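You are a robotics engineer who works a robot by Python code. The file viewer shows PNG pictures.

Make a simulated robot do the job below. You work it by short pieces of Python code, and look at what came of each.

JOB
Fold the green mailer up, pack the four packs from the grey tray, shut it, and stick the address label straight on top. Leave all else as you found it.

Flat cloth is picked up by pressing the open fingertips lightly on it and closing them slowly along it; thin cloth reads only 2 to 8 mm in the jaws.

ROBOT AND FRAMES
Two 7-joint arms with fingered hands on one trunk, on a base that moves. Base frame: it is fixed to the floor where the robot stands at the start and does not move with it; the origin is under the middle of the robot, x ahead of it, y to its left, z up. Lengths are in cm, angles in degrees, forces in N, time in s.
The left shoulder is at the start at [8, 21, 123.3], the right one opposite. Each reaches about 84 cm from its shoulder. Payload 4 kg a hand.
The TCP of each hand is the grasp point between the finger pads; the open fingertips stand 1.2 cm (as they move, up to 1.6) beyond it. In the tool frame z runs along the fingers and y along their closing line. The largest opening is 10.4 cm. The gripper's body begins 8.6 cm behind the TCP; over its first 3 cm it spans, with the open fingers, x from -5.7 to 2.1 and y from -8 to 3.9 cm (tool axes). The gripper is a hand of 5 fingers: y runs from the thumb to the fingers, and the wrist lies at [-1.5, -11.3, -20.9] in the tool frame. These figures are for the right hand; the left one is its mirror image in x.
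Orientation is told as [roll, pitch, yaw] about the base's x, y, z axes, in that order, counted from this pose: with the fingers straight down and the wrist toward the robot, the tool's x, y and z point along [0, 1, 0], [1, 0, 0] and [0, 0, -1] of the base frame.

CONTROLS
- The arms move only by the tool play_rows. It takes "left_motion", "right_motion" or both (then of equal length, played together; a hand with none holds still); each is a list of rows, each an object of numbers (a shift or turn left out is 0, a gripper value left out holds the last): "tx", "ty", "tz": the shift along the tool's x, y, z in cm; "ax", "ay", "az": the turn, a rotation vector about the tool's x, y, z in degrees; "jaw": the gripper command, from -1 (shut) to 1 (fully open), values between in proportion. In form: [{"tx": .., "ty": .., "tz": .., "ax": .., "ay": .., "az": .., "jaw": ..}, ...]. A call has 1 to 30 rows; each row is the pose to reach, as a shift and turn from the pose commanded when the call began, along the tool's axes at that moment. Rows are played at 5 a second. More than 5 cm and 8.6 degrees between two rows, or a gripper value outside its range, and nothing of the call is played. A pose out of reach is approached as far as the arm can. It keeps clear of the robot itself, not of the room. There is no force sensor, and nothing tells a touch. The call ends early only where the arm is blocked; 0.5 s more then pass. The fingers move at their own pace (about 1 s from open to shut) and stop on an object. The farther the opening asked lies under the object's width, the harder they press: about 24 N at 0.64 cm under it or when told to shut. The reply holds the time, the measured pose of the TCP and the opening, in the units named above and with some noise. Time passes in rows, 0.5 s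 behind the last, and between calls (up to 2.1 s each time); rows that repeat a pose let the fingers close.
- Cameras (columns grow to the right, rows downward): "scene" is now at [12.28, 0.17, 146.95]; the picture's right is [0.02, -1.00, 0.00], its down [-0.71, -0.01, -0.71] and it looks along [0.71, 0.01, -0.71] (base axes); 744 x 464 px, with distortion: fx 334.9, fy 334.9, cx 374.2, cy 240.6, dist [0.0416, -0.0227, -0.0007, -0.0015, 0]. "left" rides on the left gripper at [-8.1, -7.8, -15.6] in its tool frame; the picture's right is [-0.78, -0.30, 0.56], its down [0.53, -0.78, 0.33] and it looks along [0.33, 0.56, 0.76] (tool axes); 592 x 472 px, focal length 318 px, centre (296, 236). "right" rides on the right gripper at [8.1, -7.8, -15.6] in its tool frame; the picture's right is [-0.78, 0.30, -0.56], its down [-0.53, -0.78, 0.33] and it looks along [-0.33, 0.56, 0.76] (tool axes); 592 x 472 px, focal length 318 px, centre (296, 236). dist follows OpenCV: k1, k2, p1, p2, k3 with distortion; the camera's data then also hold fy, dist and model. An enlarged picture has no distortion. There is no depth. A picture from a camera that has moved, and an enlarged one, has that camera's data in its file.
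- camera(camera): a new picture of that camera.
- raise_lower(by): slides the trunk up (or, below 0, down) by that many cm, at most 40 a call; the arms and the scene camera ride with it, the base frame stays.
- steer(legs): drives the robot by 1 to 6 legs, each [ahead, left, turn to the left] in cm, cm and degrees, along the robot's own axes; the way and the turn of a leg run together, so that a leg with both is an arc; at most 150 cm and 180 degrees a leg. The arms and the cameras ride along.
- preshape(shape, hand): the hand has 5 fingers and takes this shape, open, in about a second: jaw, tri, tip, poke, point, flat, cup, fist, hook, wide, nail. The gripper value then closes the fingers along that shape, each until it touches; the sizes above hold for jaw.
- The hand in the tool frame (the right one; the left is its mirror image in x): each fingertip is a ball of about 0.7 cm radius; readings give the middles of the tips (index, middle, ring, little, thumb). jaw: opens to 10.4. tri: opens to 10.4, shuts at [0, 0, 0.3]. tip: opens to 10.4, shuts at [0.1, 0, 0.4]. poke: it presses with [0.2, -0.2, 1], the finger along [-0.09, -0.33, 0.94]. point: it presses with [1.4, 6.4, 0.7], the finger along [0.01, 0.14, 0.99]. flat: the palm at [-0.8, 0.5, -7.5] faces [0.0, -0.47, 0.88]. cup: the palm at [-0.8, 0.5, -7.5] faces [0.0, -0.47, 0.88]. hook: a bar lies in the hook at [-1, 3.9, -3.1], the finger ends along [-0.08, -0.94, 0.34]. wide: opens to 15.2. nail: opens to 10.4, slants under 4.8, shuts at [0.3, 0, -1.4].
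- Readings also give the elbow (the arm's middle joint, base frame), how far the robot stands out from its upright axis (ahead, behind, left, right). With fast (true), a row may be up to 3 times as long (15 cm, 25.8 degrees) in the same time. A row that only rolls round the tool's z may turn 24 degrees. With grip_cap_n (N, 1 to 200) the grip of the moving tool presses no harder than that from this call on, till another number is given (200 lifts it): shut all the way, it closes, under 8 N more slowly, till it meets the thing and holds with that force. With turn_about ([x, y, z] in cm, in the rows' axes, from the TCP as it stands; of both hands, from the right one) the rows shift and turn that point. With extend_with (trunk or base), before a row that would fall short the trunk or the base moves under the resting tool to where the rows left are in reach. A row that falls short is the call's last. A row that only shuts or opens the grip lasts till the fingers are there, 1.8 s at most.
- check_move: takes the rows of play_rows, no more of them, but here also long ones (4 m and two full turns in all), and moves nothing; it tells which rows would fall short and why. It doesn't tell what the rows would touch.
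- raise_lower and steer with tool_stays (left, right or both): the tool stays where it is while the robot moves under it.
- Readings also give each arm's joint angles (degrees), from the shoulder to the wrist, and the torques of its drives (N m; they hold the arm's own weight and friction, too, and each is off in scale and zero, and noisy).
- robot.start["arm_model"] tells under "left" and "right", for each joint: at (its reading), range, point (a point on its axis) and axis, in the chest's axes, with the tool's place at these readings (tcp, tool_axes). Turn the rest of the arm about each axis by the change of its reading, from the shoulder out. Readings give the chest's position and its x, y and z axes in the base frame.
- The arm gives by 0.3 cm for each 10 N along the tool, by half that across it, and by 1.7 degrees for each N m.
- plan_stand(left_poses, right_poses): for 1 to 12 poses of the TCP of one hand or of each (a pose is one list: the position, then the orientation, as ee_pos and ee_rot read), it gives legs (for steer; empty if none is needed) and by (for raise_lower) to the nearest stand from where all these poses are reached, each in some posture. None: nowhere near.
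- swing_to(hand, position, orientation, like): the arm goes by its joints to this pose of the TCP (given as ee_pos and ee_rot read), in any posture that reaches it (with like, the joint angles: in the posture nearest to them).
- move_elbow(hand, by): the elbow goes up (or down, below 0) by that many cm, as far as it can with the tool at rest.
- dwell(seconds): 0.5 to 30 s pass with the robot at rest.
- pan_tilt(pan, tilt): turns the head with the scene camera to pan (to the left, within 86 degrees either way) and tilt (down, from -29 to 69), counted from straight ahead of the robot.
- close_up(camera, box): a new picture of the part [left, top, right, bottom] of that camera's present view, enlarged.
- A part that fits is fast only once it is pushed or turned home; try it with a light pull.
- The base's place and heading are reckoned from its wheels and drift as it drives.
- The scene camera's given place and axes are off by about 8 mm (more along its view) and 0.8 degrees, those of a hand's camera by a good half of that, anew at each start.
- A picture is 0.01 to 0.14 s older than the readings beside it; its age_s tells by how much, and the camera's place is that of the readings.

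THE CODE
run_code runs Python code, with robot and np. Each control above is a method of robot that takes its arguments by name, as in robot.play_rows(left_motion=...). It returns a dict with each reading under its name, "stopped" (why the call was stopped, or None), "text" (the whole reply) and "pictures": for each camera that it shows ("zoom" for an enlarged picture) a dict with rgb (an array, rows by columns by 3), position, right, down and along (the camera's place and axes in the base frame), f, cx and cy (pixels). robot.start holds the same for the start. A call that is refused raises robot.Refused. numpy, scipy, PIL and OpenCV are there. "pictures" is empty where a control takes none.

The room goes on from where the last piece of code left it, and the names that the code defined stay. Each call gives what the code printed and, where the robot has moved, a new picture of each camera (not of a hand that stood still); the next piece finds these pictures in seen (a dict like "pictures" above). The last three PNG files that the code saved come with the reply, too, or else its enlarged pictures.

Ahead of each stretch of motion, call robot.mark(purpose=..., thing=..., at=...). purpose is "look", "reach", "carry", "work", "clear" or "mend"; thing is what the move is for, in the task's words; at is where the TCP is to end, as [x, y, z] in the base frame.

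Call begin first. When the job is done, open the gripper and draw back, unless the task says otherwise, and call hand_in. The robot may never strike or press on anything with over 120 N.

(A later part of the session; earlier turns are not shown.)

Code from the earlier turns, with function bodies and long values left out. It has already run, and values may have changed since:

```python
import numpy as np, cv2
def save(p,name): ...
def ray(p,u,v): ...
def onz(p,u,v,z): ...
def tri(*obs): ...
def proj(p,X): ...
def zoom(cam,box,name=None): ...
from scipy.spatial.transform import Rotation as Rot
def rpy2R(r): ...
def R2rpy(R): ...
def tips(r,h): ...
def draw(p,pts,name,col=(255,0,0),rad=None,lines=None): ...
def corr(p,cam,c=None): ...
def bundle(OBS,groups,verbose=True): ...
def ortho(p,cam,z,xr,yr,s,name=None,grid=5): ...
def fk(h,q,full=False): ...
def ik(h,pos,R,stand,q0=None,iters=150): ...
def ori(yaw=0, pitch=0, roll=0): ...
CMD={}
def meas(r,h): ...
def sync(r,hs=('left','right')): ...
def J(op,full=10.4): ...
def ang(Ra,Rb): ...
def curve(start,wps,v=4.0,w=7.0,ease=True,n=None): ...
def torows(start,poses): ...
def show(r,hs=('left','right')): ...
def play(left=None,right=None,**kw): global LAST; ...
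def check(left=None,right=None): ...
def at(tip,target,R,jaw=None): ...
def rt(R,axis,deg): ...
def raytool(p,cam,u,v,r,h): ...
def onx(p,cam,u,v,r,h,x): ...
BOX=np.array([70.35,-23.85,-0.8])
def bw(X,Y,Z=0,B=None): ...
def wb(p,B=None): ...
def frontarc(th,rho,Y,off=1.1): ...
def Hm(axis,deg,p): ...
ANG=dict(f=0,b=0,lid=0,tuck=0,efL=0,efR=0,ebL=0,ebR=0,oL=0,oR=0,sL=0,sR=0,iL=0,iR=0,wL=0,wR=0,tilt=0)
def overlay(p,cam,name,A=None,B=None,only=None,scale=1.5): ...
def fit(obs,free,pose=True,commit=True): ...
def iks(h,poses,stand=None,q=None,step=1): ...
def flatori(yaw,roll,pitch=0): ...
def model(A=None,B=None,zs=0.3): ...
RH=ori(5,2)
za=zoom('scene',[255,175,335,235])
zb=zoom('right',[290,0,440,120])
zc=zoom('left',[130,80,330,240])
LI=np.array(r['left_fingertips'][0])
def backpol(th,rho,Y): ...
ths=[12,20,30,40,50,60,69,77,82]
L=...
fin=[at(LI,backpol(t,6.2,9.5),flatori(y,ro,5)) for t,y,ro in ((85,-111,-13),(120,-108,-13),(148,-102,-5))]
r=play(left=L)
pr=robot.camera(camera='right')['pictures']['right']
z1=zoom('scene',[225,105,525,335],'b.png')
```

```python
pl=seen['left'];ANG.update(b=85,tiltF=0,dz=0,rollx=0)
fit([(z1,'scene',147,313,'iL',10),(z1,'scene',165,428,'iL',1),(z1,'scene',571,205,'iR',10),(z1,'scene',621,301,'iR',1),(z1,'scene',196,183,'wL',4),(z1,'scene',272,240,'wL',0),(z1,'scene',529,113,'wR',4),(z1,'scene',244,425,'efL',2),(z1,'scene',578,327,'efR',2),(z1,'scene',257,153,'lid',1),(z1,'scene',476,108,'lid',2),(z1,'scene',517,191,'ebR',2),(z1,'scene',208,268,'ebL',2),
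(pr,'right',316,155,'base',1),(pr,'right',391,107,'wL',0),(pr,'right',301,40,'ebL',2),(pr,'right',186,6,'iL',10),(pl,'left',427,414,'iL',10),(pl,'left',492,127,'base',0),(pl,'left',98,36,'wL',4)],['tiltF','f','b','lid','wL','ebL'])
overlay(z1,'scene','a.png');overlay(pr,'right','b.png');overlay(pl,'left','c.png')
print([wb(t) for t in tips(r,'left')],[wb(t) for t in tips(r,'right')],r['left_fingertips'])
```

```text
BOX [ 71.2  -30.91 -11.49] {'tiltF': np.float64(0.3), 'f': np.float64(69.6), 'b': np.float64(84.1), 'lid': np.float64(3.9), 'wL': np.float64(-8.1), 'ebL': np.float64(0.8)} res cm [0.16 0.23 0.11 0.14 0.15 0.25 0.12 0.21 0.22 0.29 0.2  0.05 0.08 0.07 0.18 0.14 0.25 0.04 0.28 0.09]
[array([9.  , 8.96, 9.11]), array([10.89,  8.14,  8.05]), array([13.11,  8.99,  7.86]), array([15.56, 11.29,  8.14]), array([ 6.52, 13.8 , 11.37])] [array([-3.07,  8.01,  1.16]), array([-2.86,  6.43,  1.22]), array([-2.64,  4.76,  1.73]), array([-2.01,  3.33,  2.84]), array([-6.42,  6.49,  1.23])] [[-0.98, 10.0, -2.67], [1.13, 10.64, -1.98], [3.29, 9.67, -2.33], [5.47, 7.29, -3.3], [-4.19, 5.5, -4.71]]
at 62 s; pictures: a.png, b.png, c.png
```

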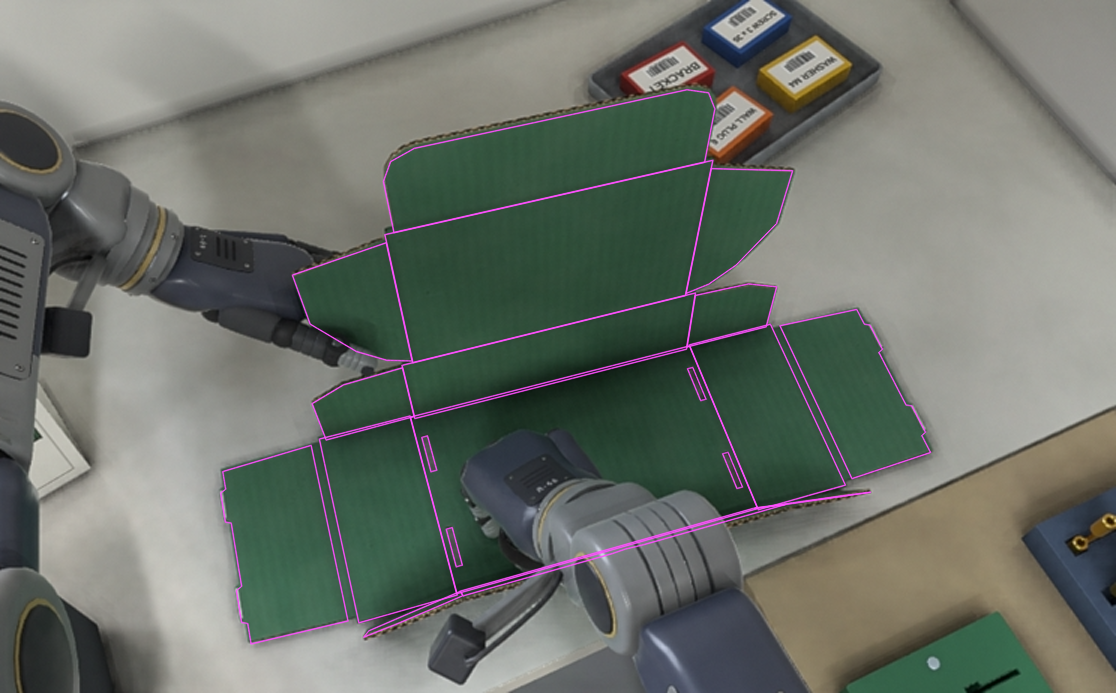

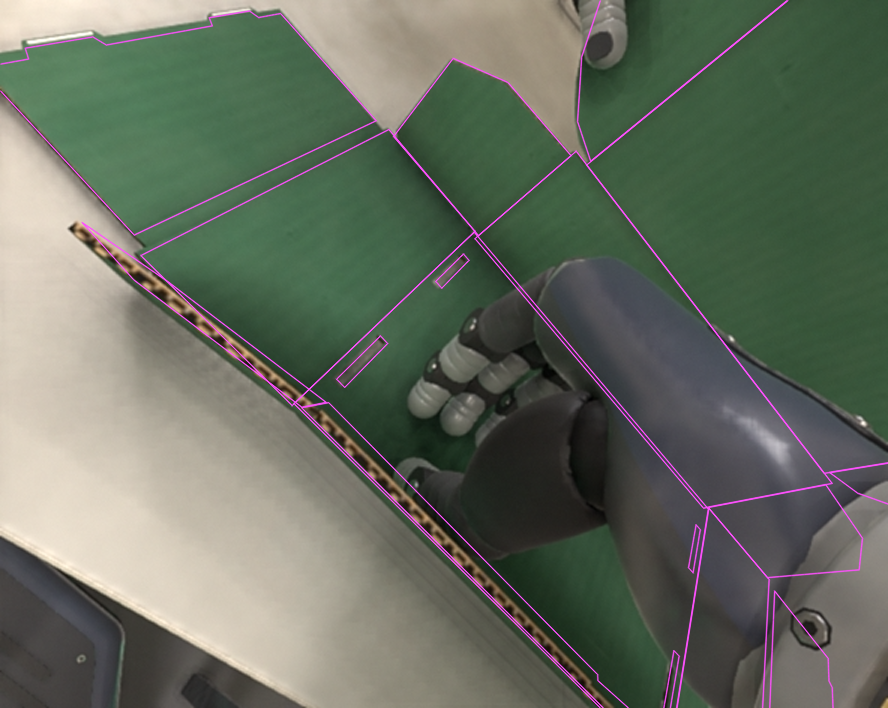

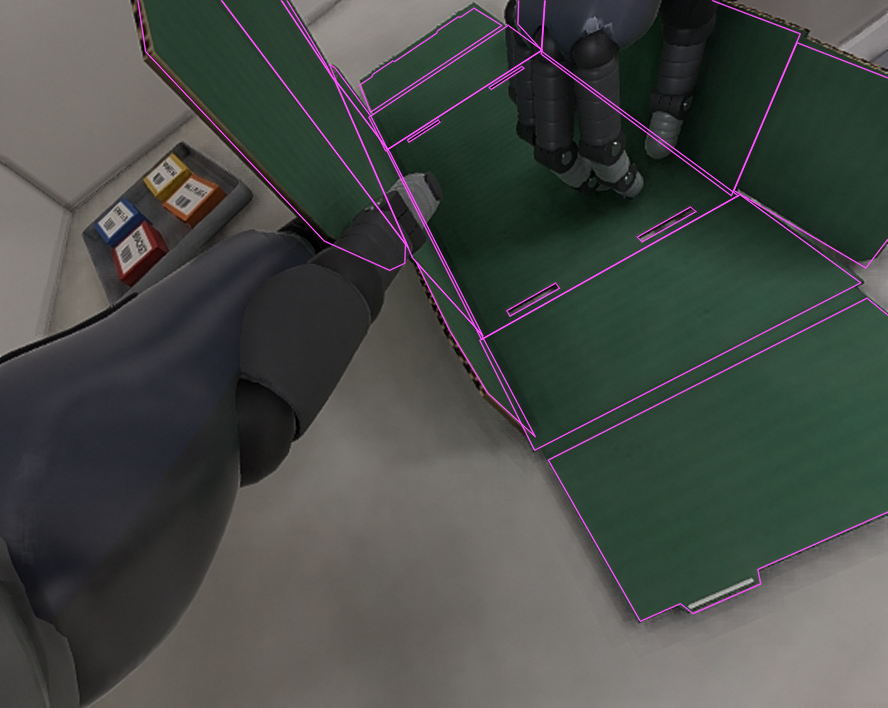

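```python
def backarc(th,rho,Y,off=0.85): t=np.radians(th);return bw(7.35+rho*np.cos(t)+off*np.sin(t),Y,0.15+rho*np.sin(t)-off*np.cos(t))
LI=np.array([-1.15,9.5,-2.3])
RB=flatori(-111,-13,5)
L=[at(LI,backarc(82,7,9.8),RB),at(LI,backarc(82,5.6,10.3),RB),at(LI,backarc(86,5.0,10.5),RB),at(LI,backarc(96,5.5,10.4),RB),at(LI,backarc(106,5.8,10.3),RB),at(LI,backarc(115,5.9,10.3),flatori(-109,-13,5)),at(LI,backarc(122,5.9,10.3),flatori(-108,-13,5))]
robot.mark(purpose='work',thing='green mailer back wall',at=list(L[-1][0]))
r=play(left=L);print([wb(t) for t in tips(r,'left')],[wb(t) for t in tips(r,'right')],r['right_joint torques'],r['left_fingertips'])
pr=robot.camera(camera='right')['pictures']['right'];save(pr,'a.png')
z1=zoom('scene',[225,105,525,335],'b.png')
```

```text
t 64.2 stopped None chest z 130.29
  left [ 80.82 -12.97  82.69] [-12.1, -4.7, -101.0] err [ 0.17 -0.12  0.29] 1.0deg w 9.59 elbow [59.98, 6.66, 103.37] q [-2.9, 30.4, -1.0, 52.9, 42.9, -91.8, -83.8]
[array([ 5.49, 10.09,  6.01]), array([7.46, 9.04, 5.26]), array([ 9.64, 10.02,  5.07]), array([11.86, 12.38,  5.39]), array([ 2.79, 14.44,  8.61])] [array([-3.75,  7.84,  1.23]), array([-3.22,  6.14,  1.26]), array([-2.65,  4.68,  1.69]), array([-2.03,  3.26,  2.79]), array([-6.44,  6.41,  1.19])] [-0.96, -2.32, 0.44, 1.31, -0.26, -0.27, -0.15] [[-0.96, 9.64, -2.39], [1.13, 10.64, -1.98], [3.29, 9.67, -2.33], [5.37, 7.36, -3.3], [-4.19, 5.5, -4.71]]
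at 64 s; pictures: scene, right, left, a.png, b.png
```

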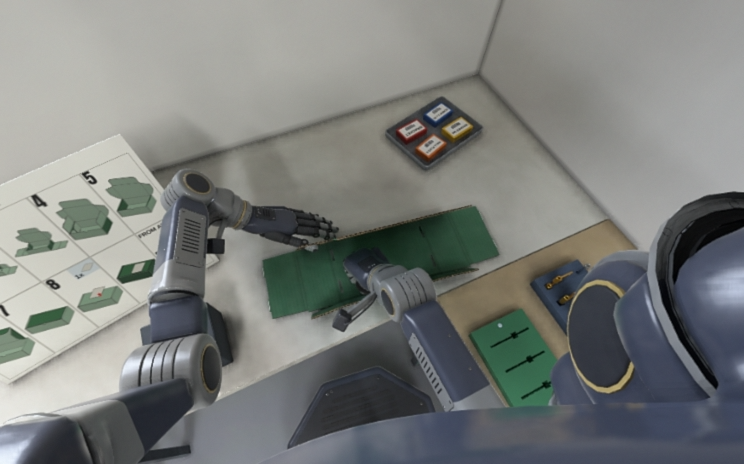

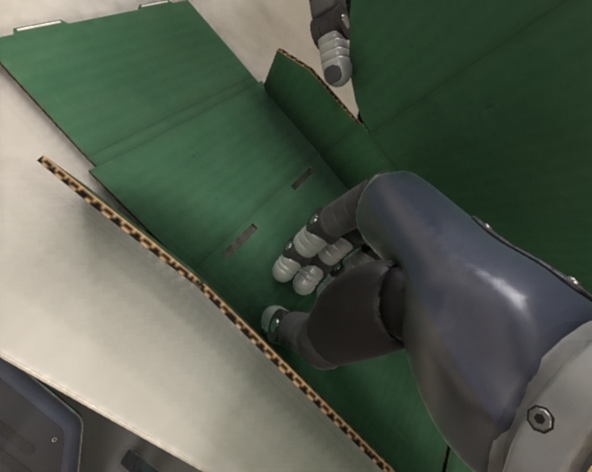

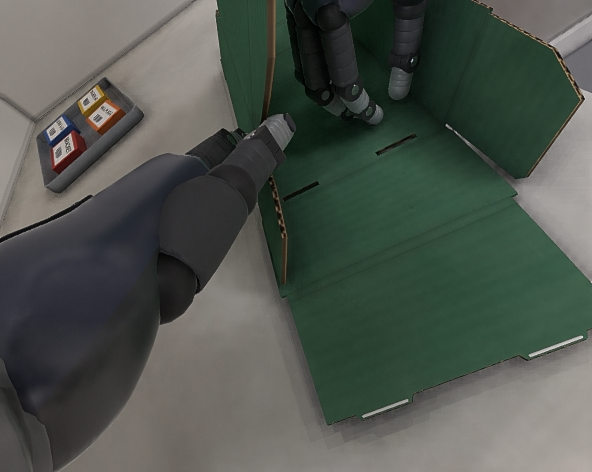

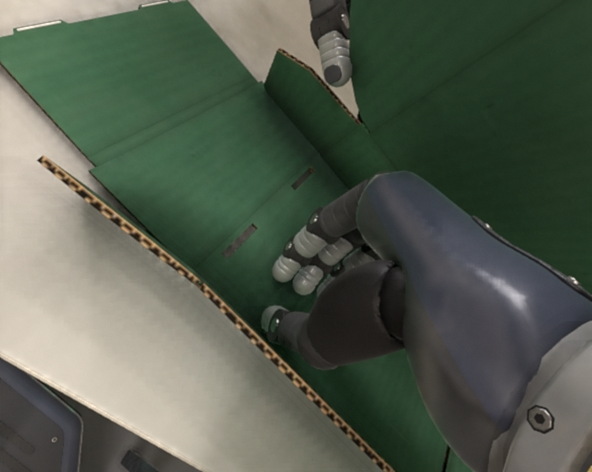

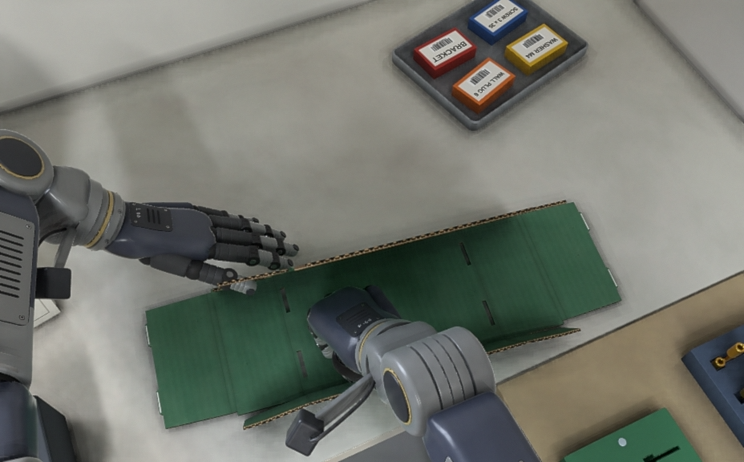

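```python
RH2=ori(-11,2)
z0=CMD['right'][0][2]-80
Rr=[(bw(-4.1,6,2.6),RH,J(0.8))]+curve((bw(-4.1,6,2.6),RH),[(bw(-4.3,-2,2.8),ori(-5,3)),(bw(-4.0,-21,2.8),RH2),(bw(-3.5,-23,2.3),RH2,J(1.5))],v=4.6,ease=False)+[(bw(-3.5,-23,1.3),RH2),(bw(-3.5,-23,0.95),RH2)]
RB2=flatori(-107,-13,5)
n=len(Rr)
L=[at(LI,backarc(124,5.6,10.7),RB2)]*(n-2)+[at(LI,backarc(t,5.6,10.7),RB2) for t in (130,139,148,155,160)]
print(n);check(left=L,right=Rr)
robot.mark(purpose='work',thing='green mailer back wall',at=list(L[-1][0]))
r=play(left=L,right=Rr);print([wb(t) for t in tips(r,'left')],[wb(t) for t in tips(r,'right')],r['left_joint torques'],r['left_fingertips'])
z1=zoom('scene',[225,155,525,385],'b.png')
```

```text
10
every row is in reach
left fingertips at the last pose, as now bent (base frame): [[75.8, -21.1, 83.2], [77.6, -22.6, 82.4], [79.9, -22.1, 82.1], [82.6, -20.2, 82.5], [73.9, -16.5, 85.7]]
right fingertips at the last pose, as now bent (base frame): [[64.5, -52.5, 80.7], [64.2, -54.1, 80.7], [64.0, -55.7, 81.1], [63.8, -57.3, 82.3], [61.5, -52.4, 80.6]]
t 67.5 stopped None chest z 130.46
  left [ 78.04 -11.99  79.69] [-12.2, -4.3, -101.1] err [-0.02 -0.09  0.03] 0.3deg w 0.0 elbow [57.37, 7.58, 102.18] q [-2.6, 24.6, -1.2, 55.4, 42.5, -89.4, -86.1]
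  right [ 63.02 -52.86  81.66] [-0.3, -2.0, -11.5] err [-0.17 -0.11  0.71] 0.6deg w 1.34 elbow [34.07, -27.19, 100.98] q [26.2, -7.9, 18.4, 96.0, 32.6, -62.1, -53.1]
[array([ 2.37, 10.47,  3.17]), array([4.53, 9.43, 2.18]), array([ 6.71, 10.4 ,  1.99]), array([ 8.93, 12.76,  2.33]), array([ 0.05, 14.68,  5.5 ])] [array([ -2.12, -22.5 ,   1.31]), array([ -2.26, -24.3 ,   1.35]), array([ -2.14, -25.93,   1.69]), array([ -1.93, -27.41,   2.88]), array([ -5.12, -23.08,   1.32])] [0.2, 9.73, 0.94, 5.39, 1.03, -0.31, -0.08] [[-1.2, 9.66, -2.57], [1.13, 10.64, -1.98], [3.29, 9.67, -2.33], [5.37, 7.36, -3.3], [-3.99, 5.62, -4.67]]
at 67 s; pictures: scene, right, left, b.png
```

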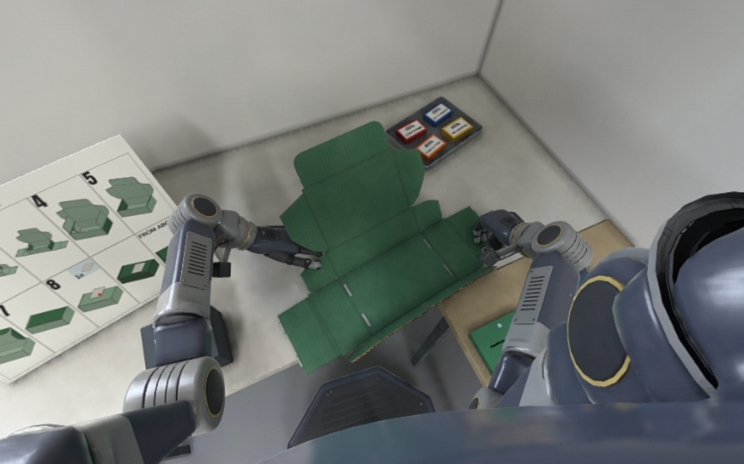

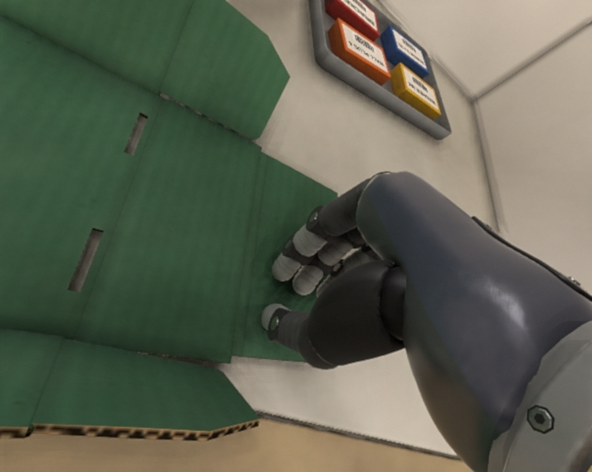

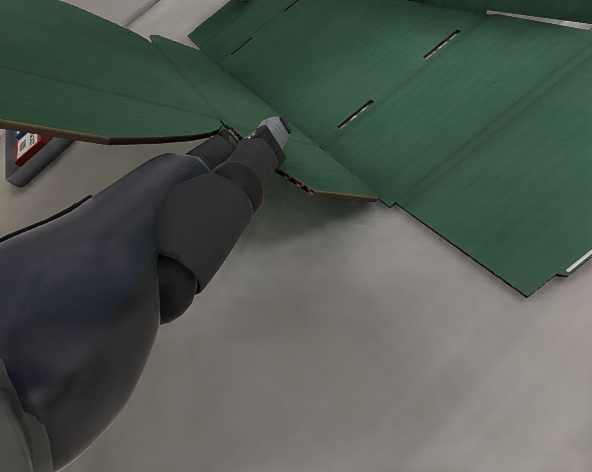

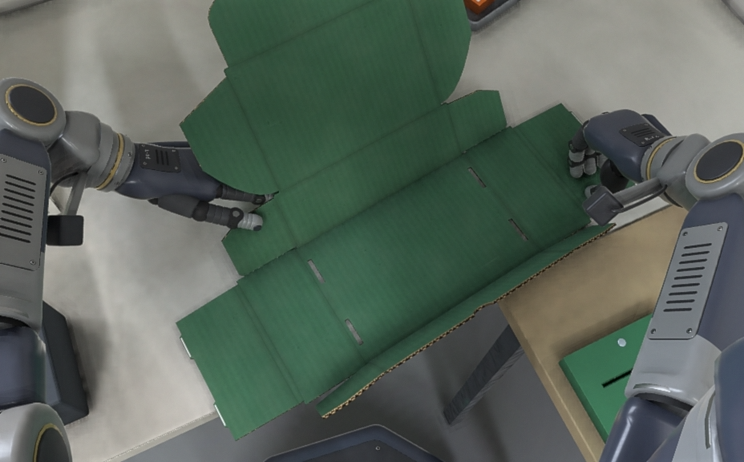

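```python
pl=seen['left'];pr=seen['right'];ANG.update(b=45,tiltF=0,lid=0,wL=0);BOX[:]=[64,-31,3]
fit([(z1,'scene',176,323,'iL',10),(z1,'scene',237,440,'iL',1),(z1,'scene',562,103,'iR',10),(z1,'scene',180,125,'wL',4),(z1,'scene',278,192,'wL',0),(z1,'scene',324,417,'efL',2),(z1,'scene',614,225,'efR',2),(z1,'scene',225,68,'lid',1),(z1,'scene',499,91,'ebR',2),(z1,'scene',222,241,'ebL',2),(z1,'scene',297,247,'base',1),
(pr,'right',160,94,'base',2),(pr,'right',289,77,'ebR',2),(pr,'right',258,422,'efR',2),(pr,'right',30,428,'f',5),(pl,'left',526,295,'iL',10),(pl,'left',487,12,'base',0),(pl,'left',108,138,'wL',3)],['f','b','lid','wL','ebL','efL','efR'])
overlay(z1,'scene','a.png');overlay(pl,'left','c.png')
print([wb(t) for t in tips(r,'left')],[wb(t) for t in tips(r,'right')])
```

```text
BOX [ 65.04 -31.66   4.1 ] {'f': np.float64(66.7), 'b': np.float64(52.5), 'lid': np.float64(-2.1), 'wL': np.float64(3.9), 'ebL': np.float64(-1.4), 'efL': np.float64(-7.7), 'efR': np.float64(-5.3)} res cm [0.13 0.09 0.13 0.05 0.22 0.13 0.28 0.31 0.1  0.03 0.27 0.42 0.05 0.06 0.13 0.03 0.26 0.18]
[array([11.29,  9.76,  3.17]), array([13.09,  8.18,  2.18]), array([15.45,  8.53,  1.99]), array([18.22, 10.2 ,  2.33]), array([10.19, 14.44,  5.5 ])] [array([ -1.9 , -20.79,   1.31]), array([ -2.52, -22.49,   1.35]), array([ -2.83, -24.09,   1.69]), array([ -3.03, -25.57,   2.88]), array([ -4.94, -20.54,   1.32])]
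at 67 s; pictures: a.png, c.png
```

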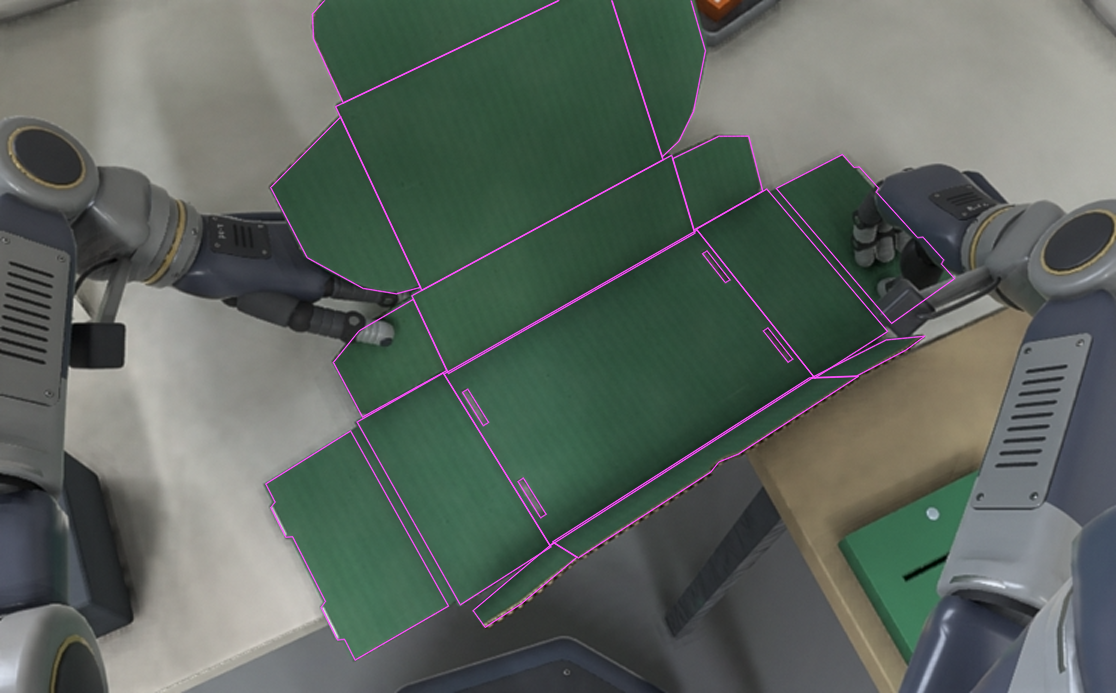

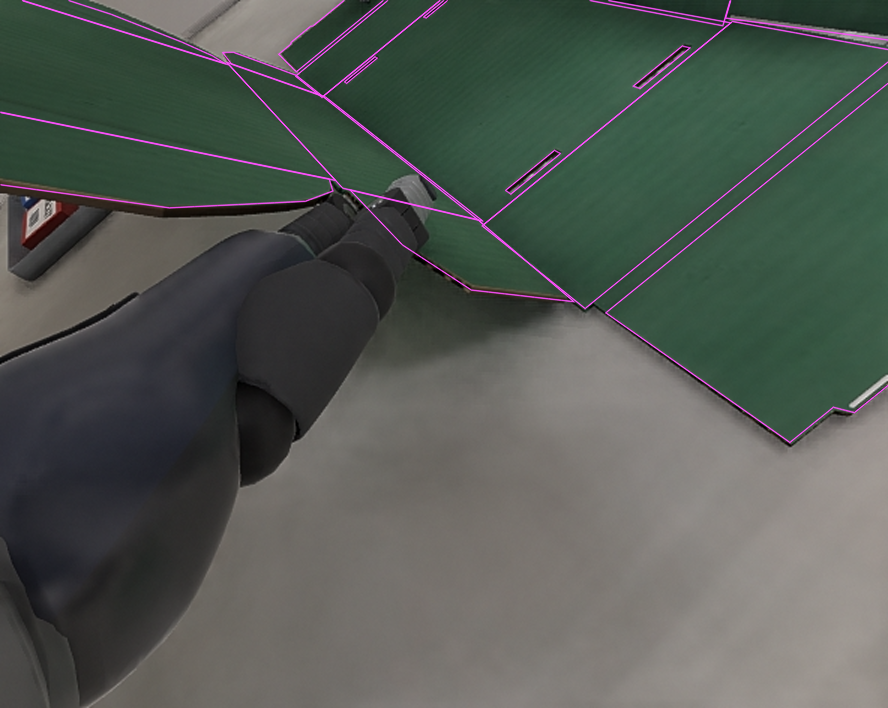

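```python
RH3=ori(BOX[2]+18,0)
hp=bw(0,-23.2,0.8)
robot.mark(purpose='mend',thing='green mailer side panel',at=list(hp))
Rr=curve(CMD['right'],[(bw(-2.5,-22,3.2),ori(-2,1),J(8.6)),(bw(0,-23.2,3.0),RH3,J(8.6))],v=2,w=8,ease=False)+[(bw(0,-23.2,z),RH3) for z in (1.9,1.2,0.8)]
check(right=Rr);iks('right',Rr,step=3)
r=play(right=Rr);print([wb(t) for t in tips(r,'right')],r['right_joint torques'])
z1=zoom('scene',[225,105,525,385]);overlay(z1,'scene','b.png')
```

```text
every row is in reach
right fingertips at the last pose, as now bent (base frame): [[67.7, -53.7, 80.5], [68.2, -55.3, 80.5], [69.0, -56.9, 80.9], [69.7, -58.2, 82.1], [65.1, -55.4, 80.6]]
[ 63.79 -53.5   82.81] q [ 26.  -3.  21.  95.  33. -70. -59.] e 0.0 elb [ 36. -28. 100.] wrist [ 52. -54. 103.]
[ 65.9  -54.68  83.13] q [ 30.   9.  20.  84.  33. -85. -78.] e 0.0 elb [ 41. -33. 100.] wrist [ 55. -59. 104.]
[ 66.7 -54.8  81.2] q [ 34.  13.  15.  77.  33. -85. -85.] e 0.0 elb [ 42. -34. 101.] wrist [ 57. -60. 102.]
t 69.4 stopped None chest z 130.47
  right [ 66.74 -54.82  81.37] [-0.5, -0.6, 22.1] err [ 0.04 -0.02  0.57] 0.8deg w 8.75 elbow [42.55, -33.75, 100.52] q [29.9, 12.8, 21.1, 77.1, 33.0, -85.5, -86.3]
[array([  4.62, -21.07,   1.01]), array([  4.99, -22.8 ,   1.14]), array([  5.77, -24.3 ,   1.45]), array([  6.18, -25.74,   3.04]), array([ -4.84, -24.76,   0.97])] [-0.82, 5.47, 0.25, 2.45, -0.15, 0.53, -0.08]
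at 69 s; pictures: scene, right, b.png
```

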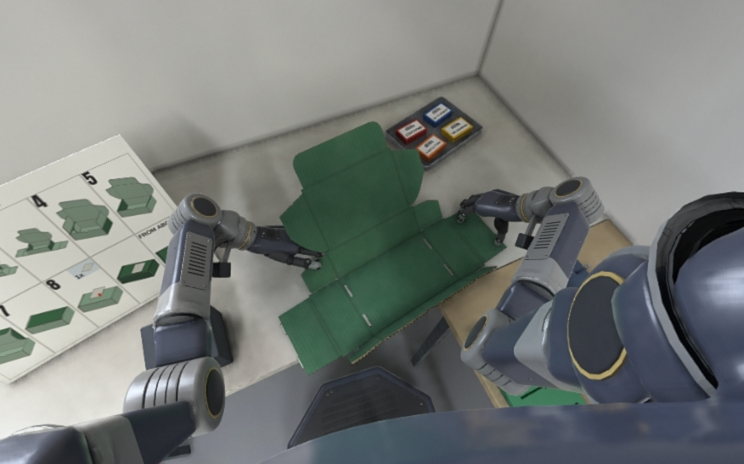

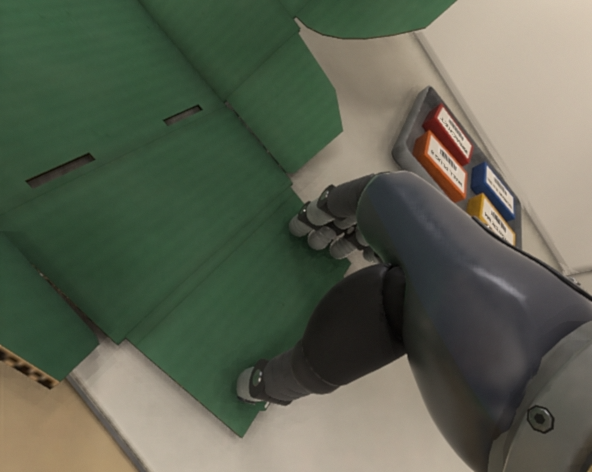

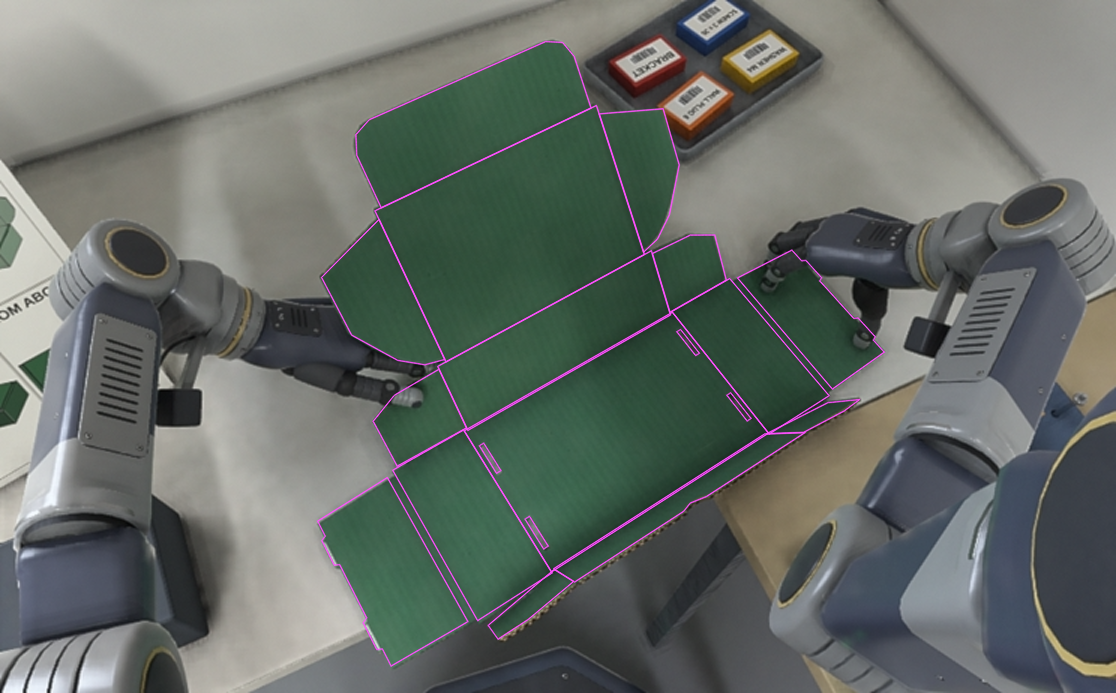

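```python
RB=flatori(BOX[2]-107,-13,5)
L=[at(LI,backarc(t,rho,10.2),RB) for t,rho in ((48,5.6),(58,5.9),(70,6),(83,6),(96,5.9),(109,5.8),(122,5.8),(134,5.8),(145,5.8),(154,5.8),(160,5.8),(164,5.8))]
Rr=[(bw(0,-23.2,0.55),RH3)]
robot.mark(purpose='work',thing='green mailer back wall',at=list(L[-1][0]))
r=play(left=L,right=Rr);print([wb(t) for t in tips(r,'left')],[wb(t) for t in tips(r,'right')],r['left_joint torques'],r['left_fingertips'])
z1=zoom('scene',[225,185,525,415],'b.png')
```

```text
t 72.4 stopped None chest z 130.39
  left [ 68.36 -12.24  79.97] [-12.7, -5.7, -95.6] err [ 0.3  -0.04  0.61] 1.9deg w 9.59 elbow [47.08, 10.25, 100.42] q [-5.5, 4.0, -1.8, 79.5, 44.5, -86.0, -77.1]
  right [ 66.76 -54.86  81.42] [-0.5, -0.2, 22.1] err [ 0.06 -0.06  0.87] 0.5deg w 8.56 elbow [42.61, -33.62, 100.76] q [29.9, 13.1, 21.0, 77.0, 32.5, -85.5, -86.1]
[array([2.71, 9.97, 3.66]), array([4.46, 8.61, 2.7 ]), array([6.77, 9.18, 2.47]), array([ 9.38, 11.17,  2.63]), array([ 1.13, 14.48,  6.13])] [array([  4.17, -21.25,   0.99]), array([  5.16, -22.83,   1.17]), array([  5.79, -24.34,   1.46]), array([  6.21, -25.78,   3.06]), array([ -4.34, -24.9 ,   1.05])] [-1.3, 2.8, -0.83, 3.65, 0.29, -0.4, -0.37] [[-1.01, 9.69, -2.58], [1.13, 10.64, -1.98], [3.29, 9.67, -2.33], [5.38, 7.29, -3.21], [-3.9, 5.78, -4.88]]
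at 72 s; pictures: scene, left, b.png
```

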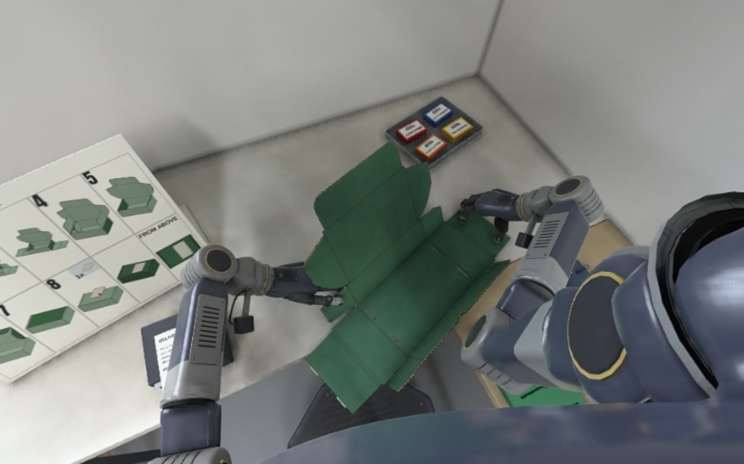

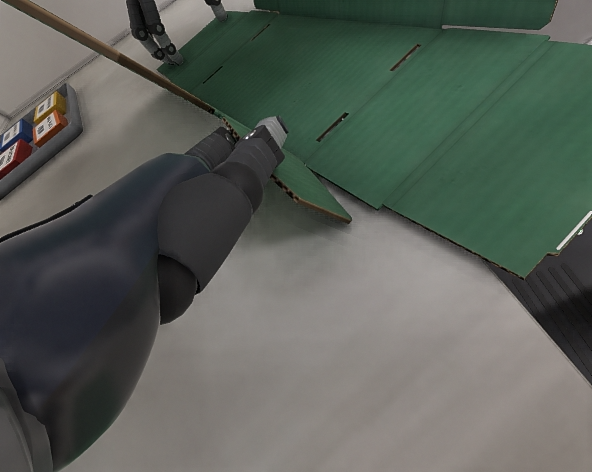

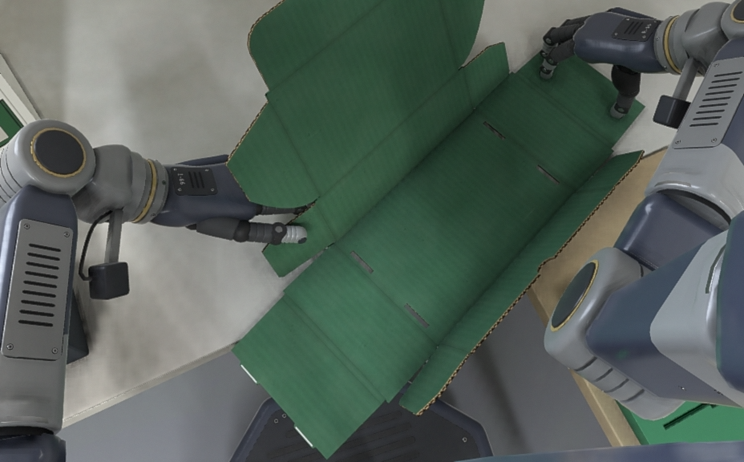

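```python
pl=seen['left'];pr=robot.camera(camera='right')['pictures']['right'];ANG.update(b=65,ebL=-20);BOX[:]=[58,-34,24]
fit([(z1,'scene',232,348,'iL',10),(z1,'scene',327,458,'iL',1),(z1,'scene',643,105,'iR',1),(z1,'scene',228,163,'wL',4),(z1,'scene',317,199,'wL',0),(z1,'scene',418,415,'efL',2),(z1,'scene',642,152,'efR',2),(z1,'scene',266,95,'lid',1),(z1,'scene',503,43,'ebR',2),(z1,'scene',262,251,'ebL',2),(z1,'scene',330,246,'base',1),(z1,'scene',279,277,'ebL',1),
(pl,'left',525,277,'iL',10),(pl,'left',443,28,'base',0),(pl,'left',351,222,'ebL',1),(pl,'left',382,208,'oL',2)],['f','b','lid','wL','ebL','tiltF','rollx','dz','oL'])
overlay(z1,'scene','a.png');overlay(pl,'left','c.png');overlay(pr,'right','b.png')
print([wb(t) for t in tips(r,'left')],[wb(t) for t in tips(r,'right')])
```

```text
BOX [ 60.55 -33.7   17.47] {'f': np.float64(64.2), 'b': np.float64(67.1), 'lid': np.float64(-2.0), 'wL': np.float64(3.5), 'ebL': np.float64(-14.2), 'tiltF': np.float64(-0.1), 'rollx': np.float64(0.7), 'dz': np.float64(-0.1), 'oL': np.float64(-0.8)} res cm [0.2  0.04 0.2  0.15 0.39 0.08 0.11 0.09 0.02 0.14 0.43 0.06 0.03 0.06 0.25 0.17]
[array([9.83, 9.67, 3.66]), array([11.22,  7.93,  2.7 ]), array([13.6 ,  7.95,  2.47]), array([16.6 ,  9.29,  2.63]), array([ 9.34, 14.41,  6.13])] [array([  4.04, -21.05,   0.99]), array([  4.64, -22.82,   1.17]), array([  4.9 , -24.43,   1.46]), array([  4.98, -25.92,   3.06]), array([ -5.09, -22.63,   1.05])]
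at 72 s; pictures: a.png, c.png, b.png
```

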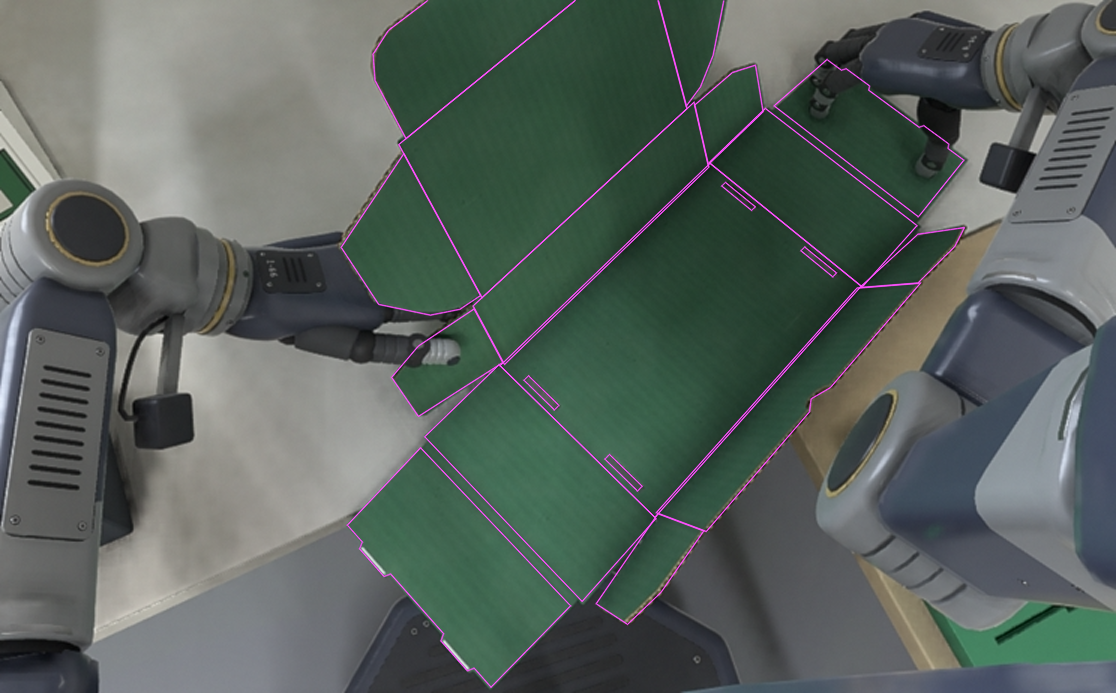

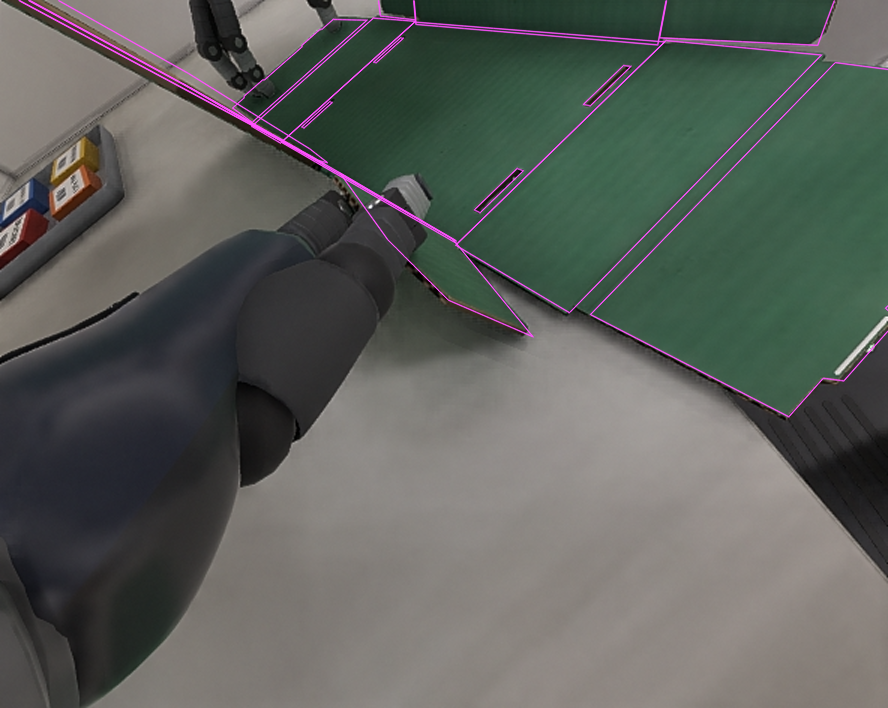

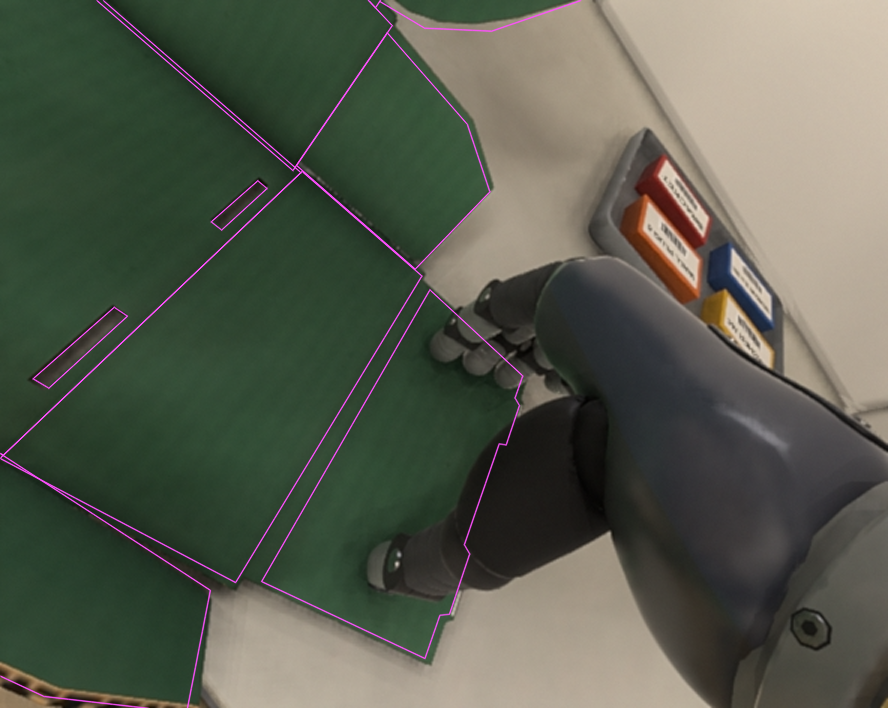

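```python
def Tbox(B):
    T=np.eye(4);T[:3,:3]=Rot.from_euler('z',B[2],degrees=True).as_matrix();T[:2,3]=B[:2];return T
def carry(pose,B0,B1):
    T=Tbox(B1)@np.linalg.inv(Tbox(B0));return (T[:3,:3]@pose[0]+T[:3,3],T[:3,:3]@pose[1])
B0=BOX.copy();B1=np.array([70.5,-28.7,-8.0])
ANG.update(tiltF=0,rollx=0,dz=0,oL=0)
pR=(CMD['right'][0]+[0,0,0.2],CMD['right'][1])
pL=at(LI,backarc(46,6.6,10.6,1.2),flatori(B0[2]-103,-13,5))
L=curve(CMD['left'],[(CMD['left'][0]+[1.0,0.3,1.6],CMD['left'][1]),pL],v=2,ease=False)
Rr=[pR]*len(L)
e1=carry(pR,B0,B1)
for s in (0.05,0.14,0.27,0.42,0.58,0.73,0.86,0.95,1.0):
    yaw=B0[2]+s*(B1[2]-B0[2]);pp=pR[0]+s*(e1[0]-pR[0]);loc=wb(pR[0],B0)
    c=pp-bw(loc[0],loc[1],0,[0,0,yaw]);Bs=[c[0],c[1],yaw]
    Rr.append(carry(pR,B0,Bs));L.append(carry(pL,B0,Bs))
print(len(L),[round(np.linalg.norm(a[0]-b[0]),1) for a,b in zip(L[1:],L)]);check(left=L,right=Rr);iks('left',L,step=3)
```

```text
13 [np.float64(0.4), np.float64(0.5), np.float64(0.7), np.float64(1.0), np.float64(1.8), np.float64(2.6), np.float64(2.9), np.float64(3.1), np.float64(2.9), np.float64(2.4), np.float64(1.7), np.float64(0.9)]
every row is in reach
left fingertips at the last pose, as now bent (base frame): [[84.7, -20.2, 84.4], [86.4, -21.8, 83.5], [88.8, -21.5, 83.3], [91.6, -19.7, 83.7], [83.6, -15.6, 86.8]]
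right fingertips at the last pose, as now bent (base frame): [[71.4, -50.1, 80.3], [71.6, -51.8, 80.6], [71.7, -53.5, 80.9], [71.6, -55.0, 82.5], [62.1, -50.4, 80.6]]
[ 69.04 -11.94  80.94] q [ -3.   5.  -4.  81.  43. -88. -76.] e 0.0 elb [ 48.  10. 100.] wrist [ 76.   0. 100.]
[ 68.51 -10.5   80.86] q [ -3.  -5.  -1.  90.  43. -79. -67.] e 0.0 elb [ 43.  11. 101.] wrist [ 72.   3. 100.]
[73.88 -9.85 80.86] q [  2.   8.  -2.  77.  43. -86. -74.] e 0.0 elb [ 49.  10. 100.] wrist [ 79.   3. 100.]
[ 82.74 -10.17  80.86] q [  7.  32. -13.  47.  49. -87. -86.] e 0.0 elb [ 61.   9. 104.] wrist [ 90.   2. 100.]
[ 87.66 -11.18  80.86] q [  3.  51. -17.  16.  56. -83. -99.] e 0.0 elb [ 69.   7. 110.] wrist [ 97.  -0. 100.]
at 72 s; pictures: scene
```

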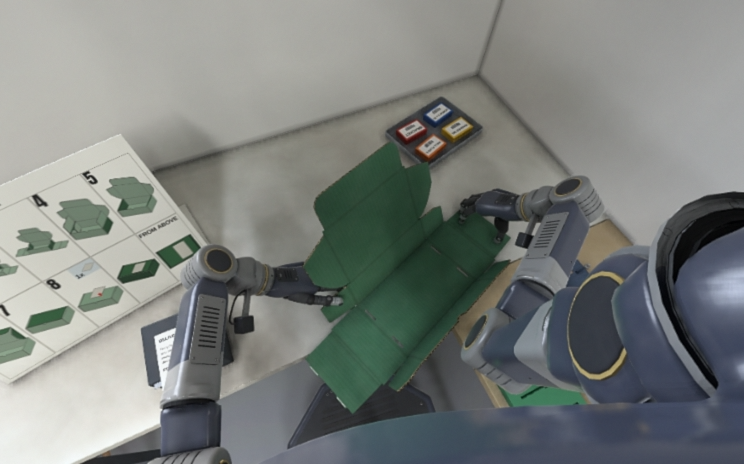

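```python
B1=np.array([67.8,-30.8,-3.0])
pL=at(LI,backarc(46,6.6,10.6,1.2),flatori(B0[2]-100,-13,5))
L=curve(CMD['left'],[(CMD['left'][0]+[1.0,0.3,1.6],CMD['left'][1]),pL],v=2,ease=False)
Rr=[pR]*len(L);e1=carry(pR,B0,B1)
for s in (0.06,0.17,0.33,0.5,0.67,0.83,0.94,1.0):
    yaw=B0[2]+s*(B1[2]-B0[2]);pp=pR[0]+s*(e1[0]-pR[0]);loc=wb(pR[0],B0)
    c=pp-bw(loc[0],loc[1],0,[0,0,yaw]);Bs=[c[0],c[1],yaw]
    Rr.append(carry(pR,B0,Bs));L.append(carry(pL,B0,Bs))
iks('left',L[-1:])
robot.mark(purpose='mend',thing='green mailer',at=list(Rr[-1][0]))
r=play(left=L,right=Rr);BOX[:]=B1;ANG.update(b=52,ebL=0)
z1=zoom('scene',[225,105,525,385],'a.png');overlay(z1,'scene','b.png')
```

```text
[ 82.89 -11.75  80.86] q [  3.  32.  -8.  47.  47. -86. -84.] e 0.0 elb [ 61.   8. 104.] wrist [ 90.   0. 100.]
t 75.4 stopped None chest z 130.34
  left [ 82.87 -11.82  80.94] [-11.9, -4.7, -96.8] err [-0.02 -0.07  0.08] 0.4deg w 9.59 elbow [60.81, 6.99, 103.86] q [-0.8, 32.1, -0.2, 47.2, 42.8, -87.5, -85.6]
  right [ 66.16 -52.89  81.43] [-0.7, -0.3, 1.9] err [-0.02 -0.16  0.68] 0.8deg w 8.5 elbow [37.45, -29.8, 100.02] q [24.2, 0.8, 19.6, 89.1, 32.3, -70.2, -63.6]
at 75 s; pictures: scene, right, left, a.png, b.png
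```

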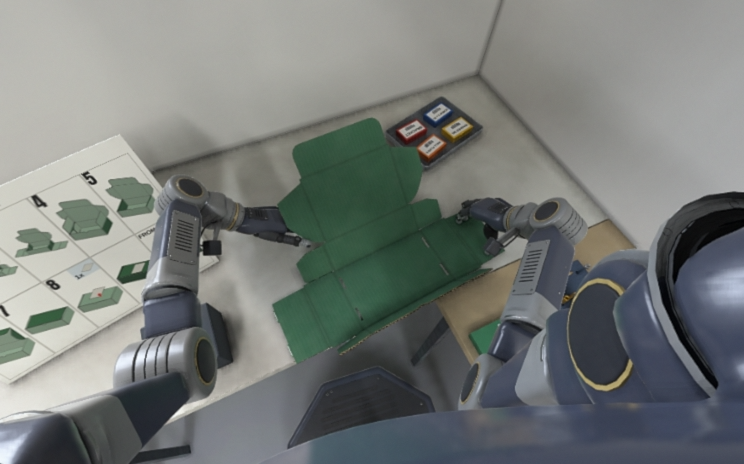

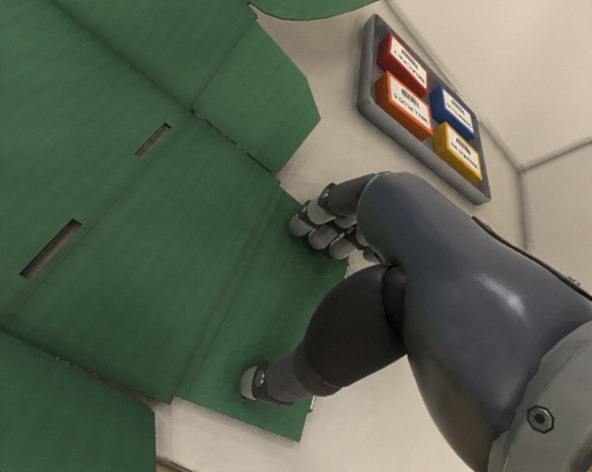

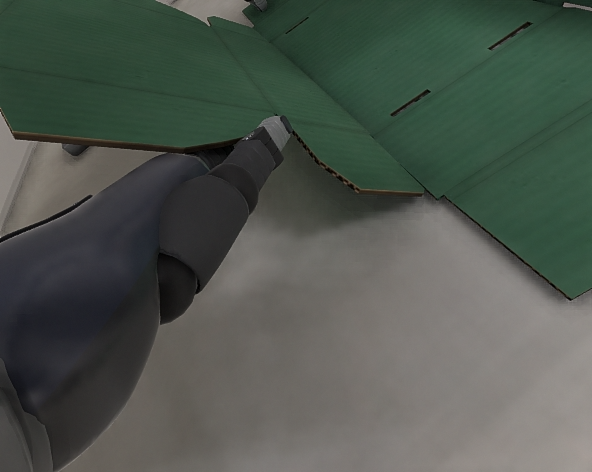

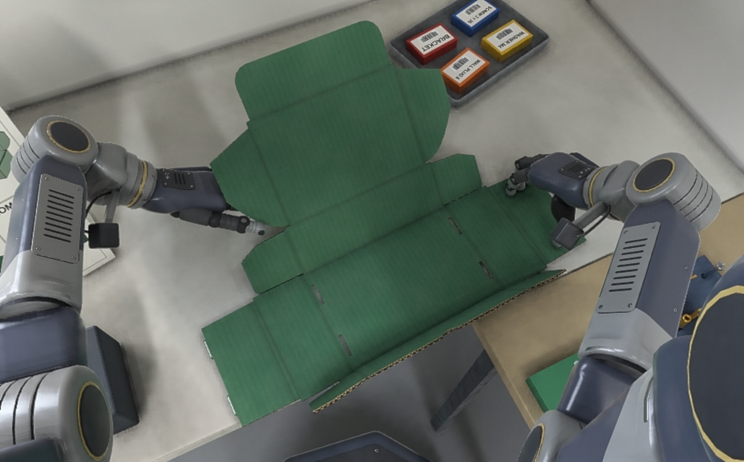

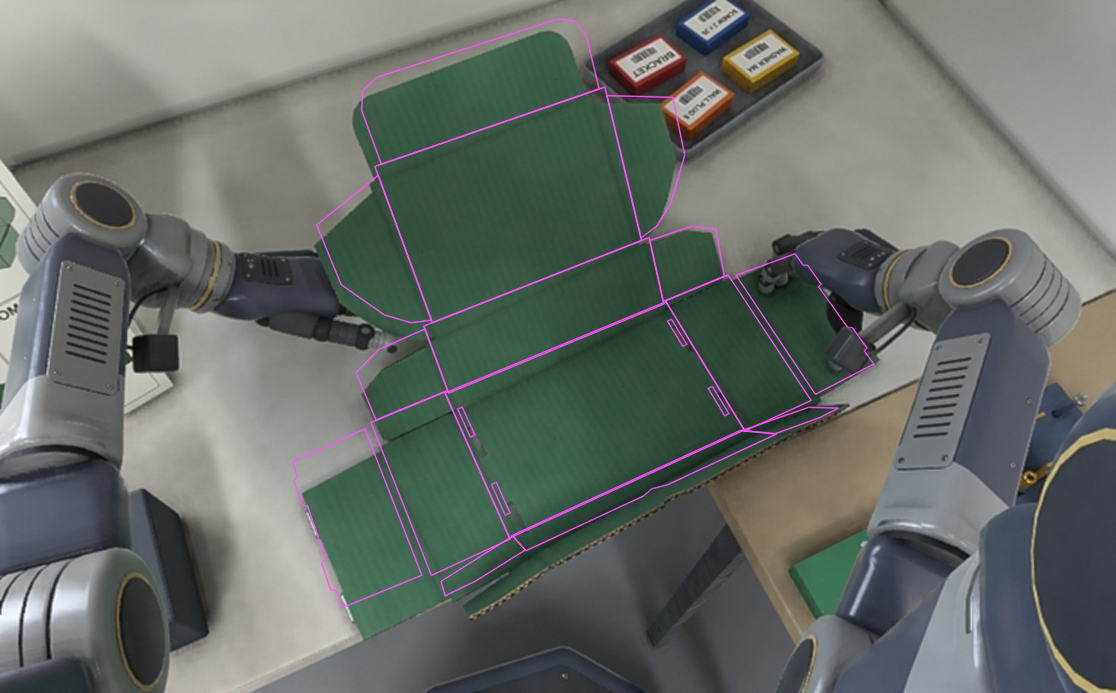

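```python
pl=seen['left'];pr=seen['right']
fit([(z1,'scene',201,328,'iL',10),(z1,'scene',241,426,'iL',1),(z1,'scene',211,164,'wL',4),(z1,'scene',287,226,'wL',0),(z1,'scene',314,412,'efL',2),(z1,'scene',566,270,'efR',2),(z1,'scene',247,122,'lid',1),(z1,'scene',475,155,'ebR',2),(z1,'scene',241,263,'ebL',2),(z1,'scene',303,274,'base',1),(z1,'scene',440,70,'wR',4),
(pr,'right',192,111,'base',2),(pr,'right',320,117,'ebR',2),(pr,'right',301,441,'iR',1),(pl,'left',570,297,'iL',10),(pl,'left',564,4,'base',0),(pl,'left',359,189,'ebL',2)],['f','b','lid','wL','ebL'])
overlay(z1,'scene','a.png')
print([wb(t) for t in tips(r,'left')])
```

```text
BOX [ 66.22 -31.1    0.53] {'f': np.float64(66.6), 'b': np.float64(45.8), 'lid': np.float64(1.3), 'wL': np.float64(-13.4), 'ebL': np.float64(-2.1)} res cm [0.18 0.26 0.26 0.3  0.17 0.04 0.37 0.1  0.08 0.26 0.15 0.29 0.11 0.26 0.12 0.56 0.12]
[array([15.07,  9.94,  4.37]), array([17.  ,  8.55,  3.51]), array([19.29,  9.22,  3.33]), array([21.79, 11.25,  3.66]), array([13.12, 14.29,  6.86])]
at 75 s; pictures: a.png
```

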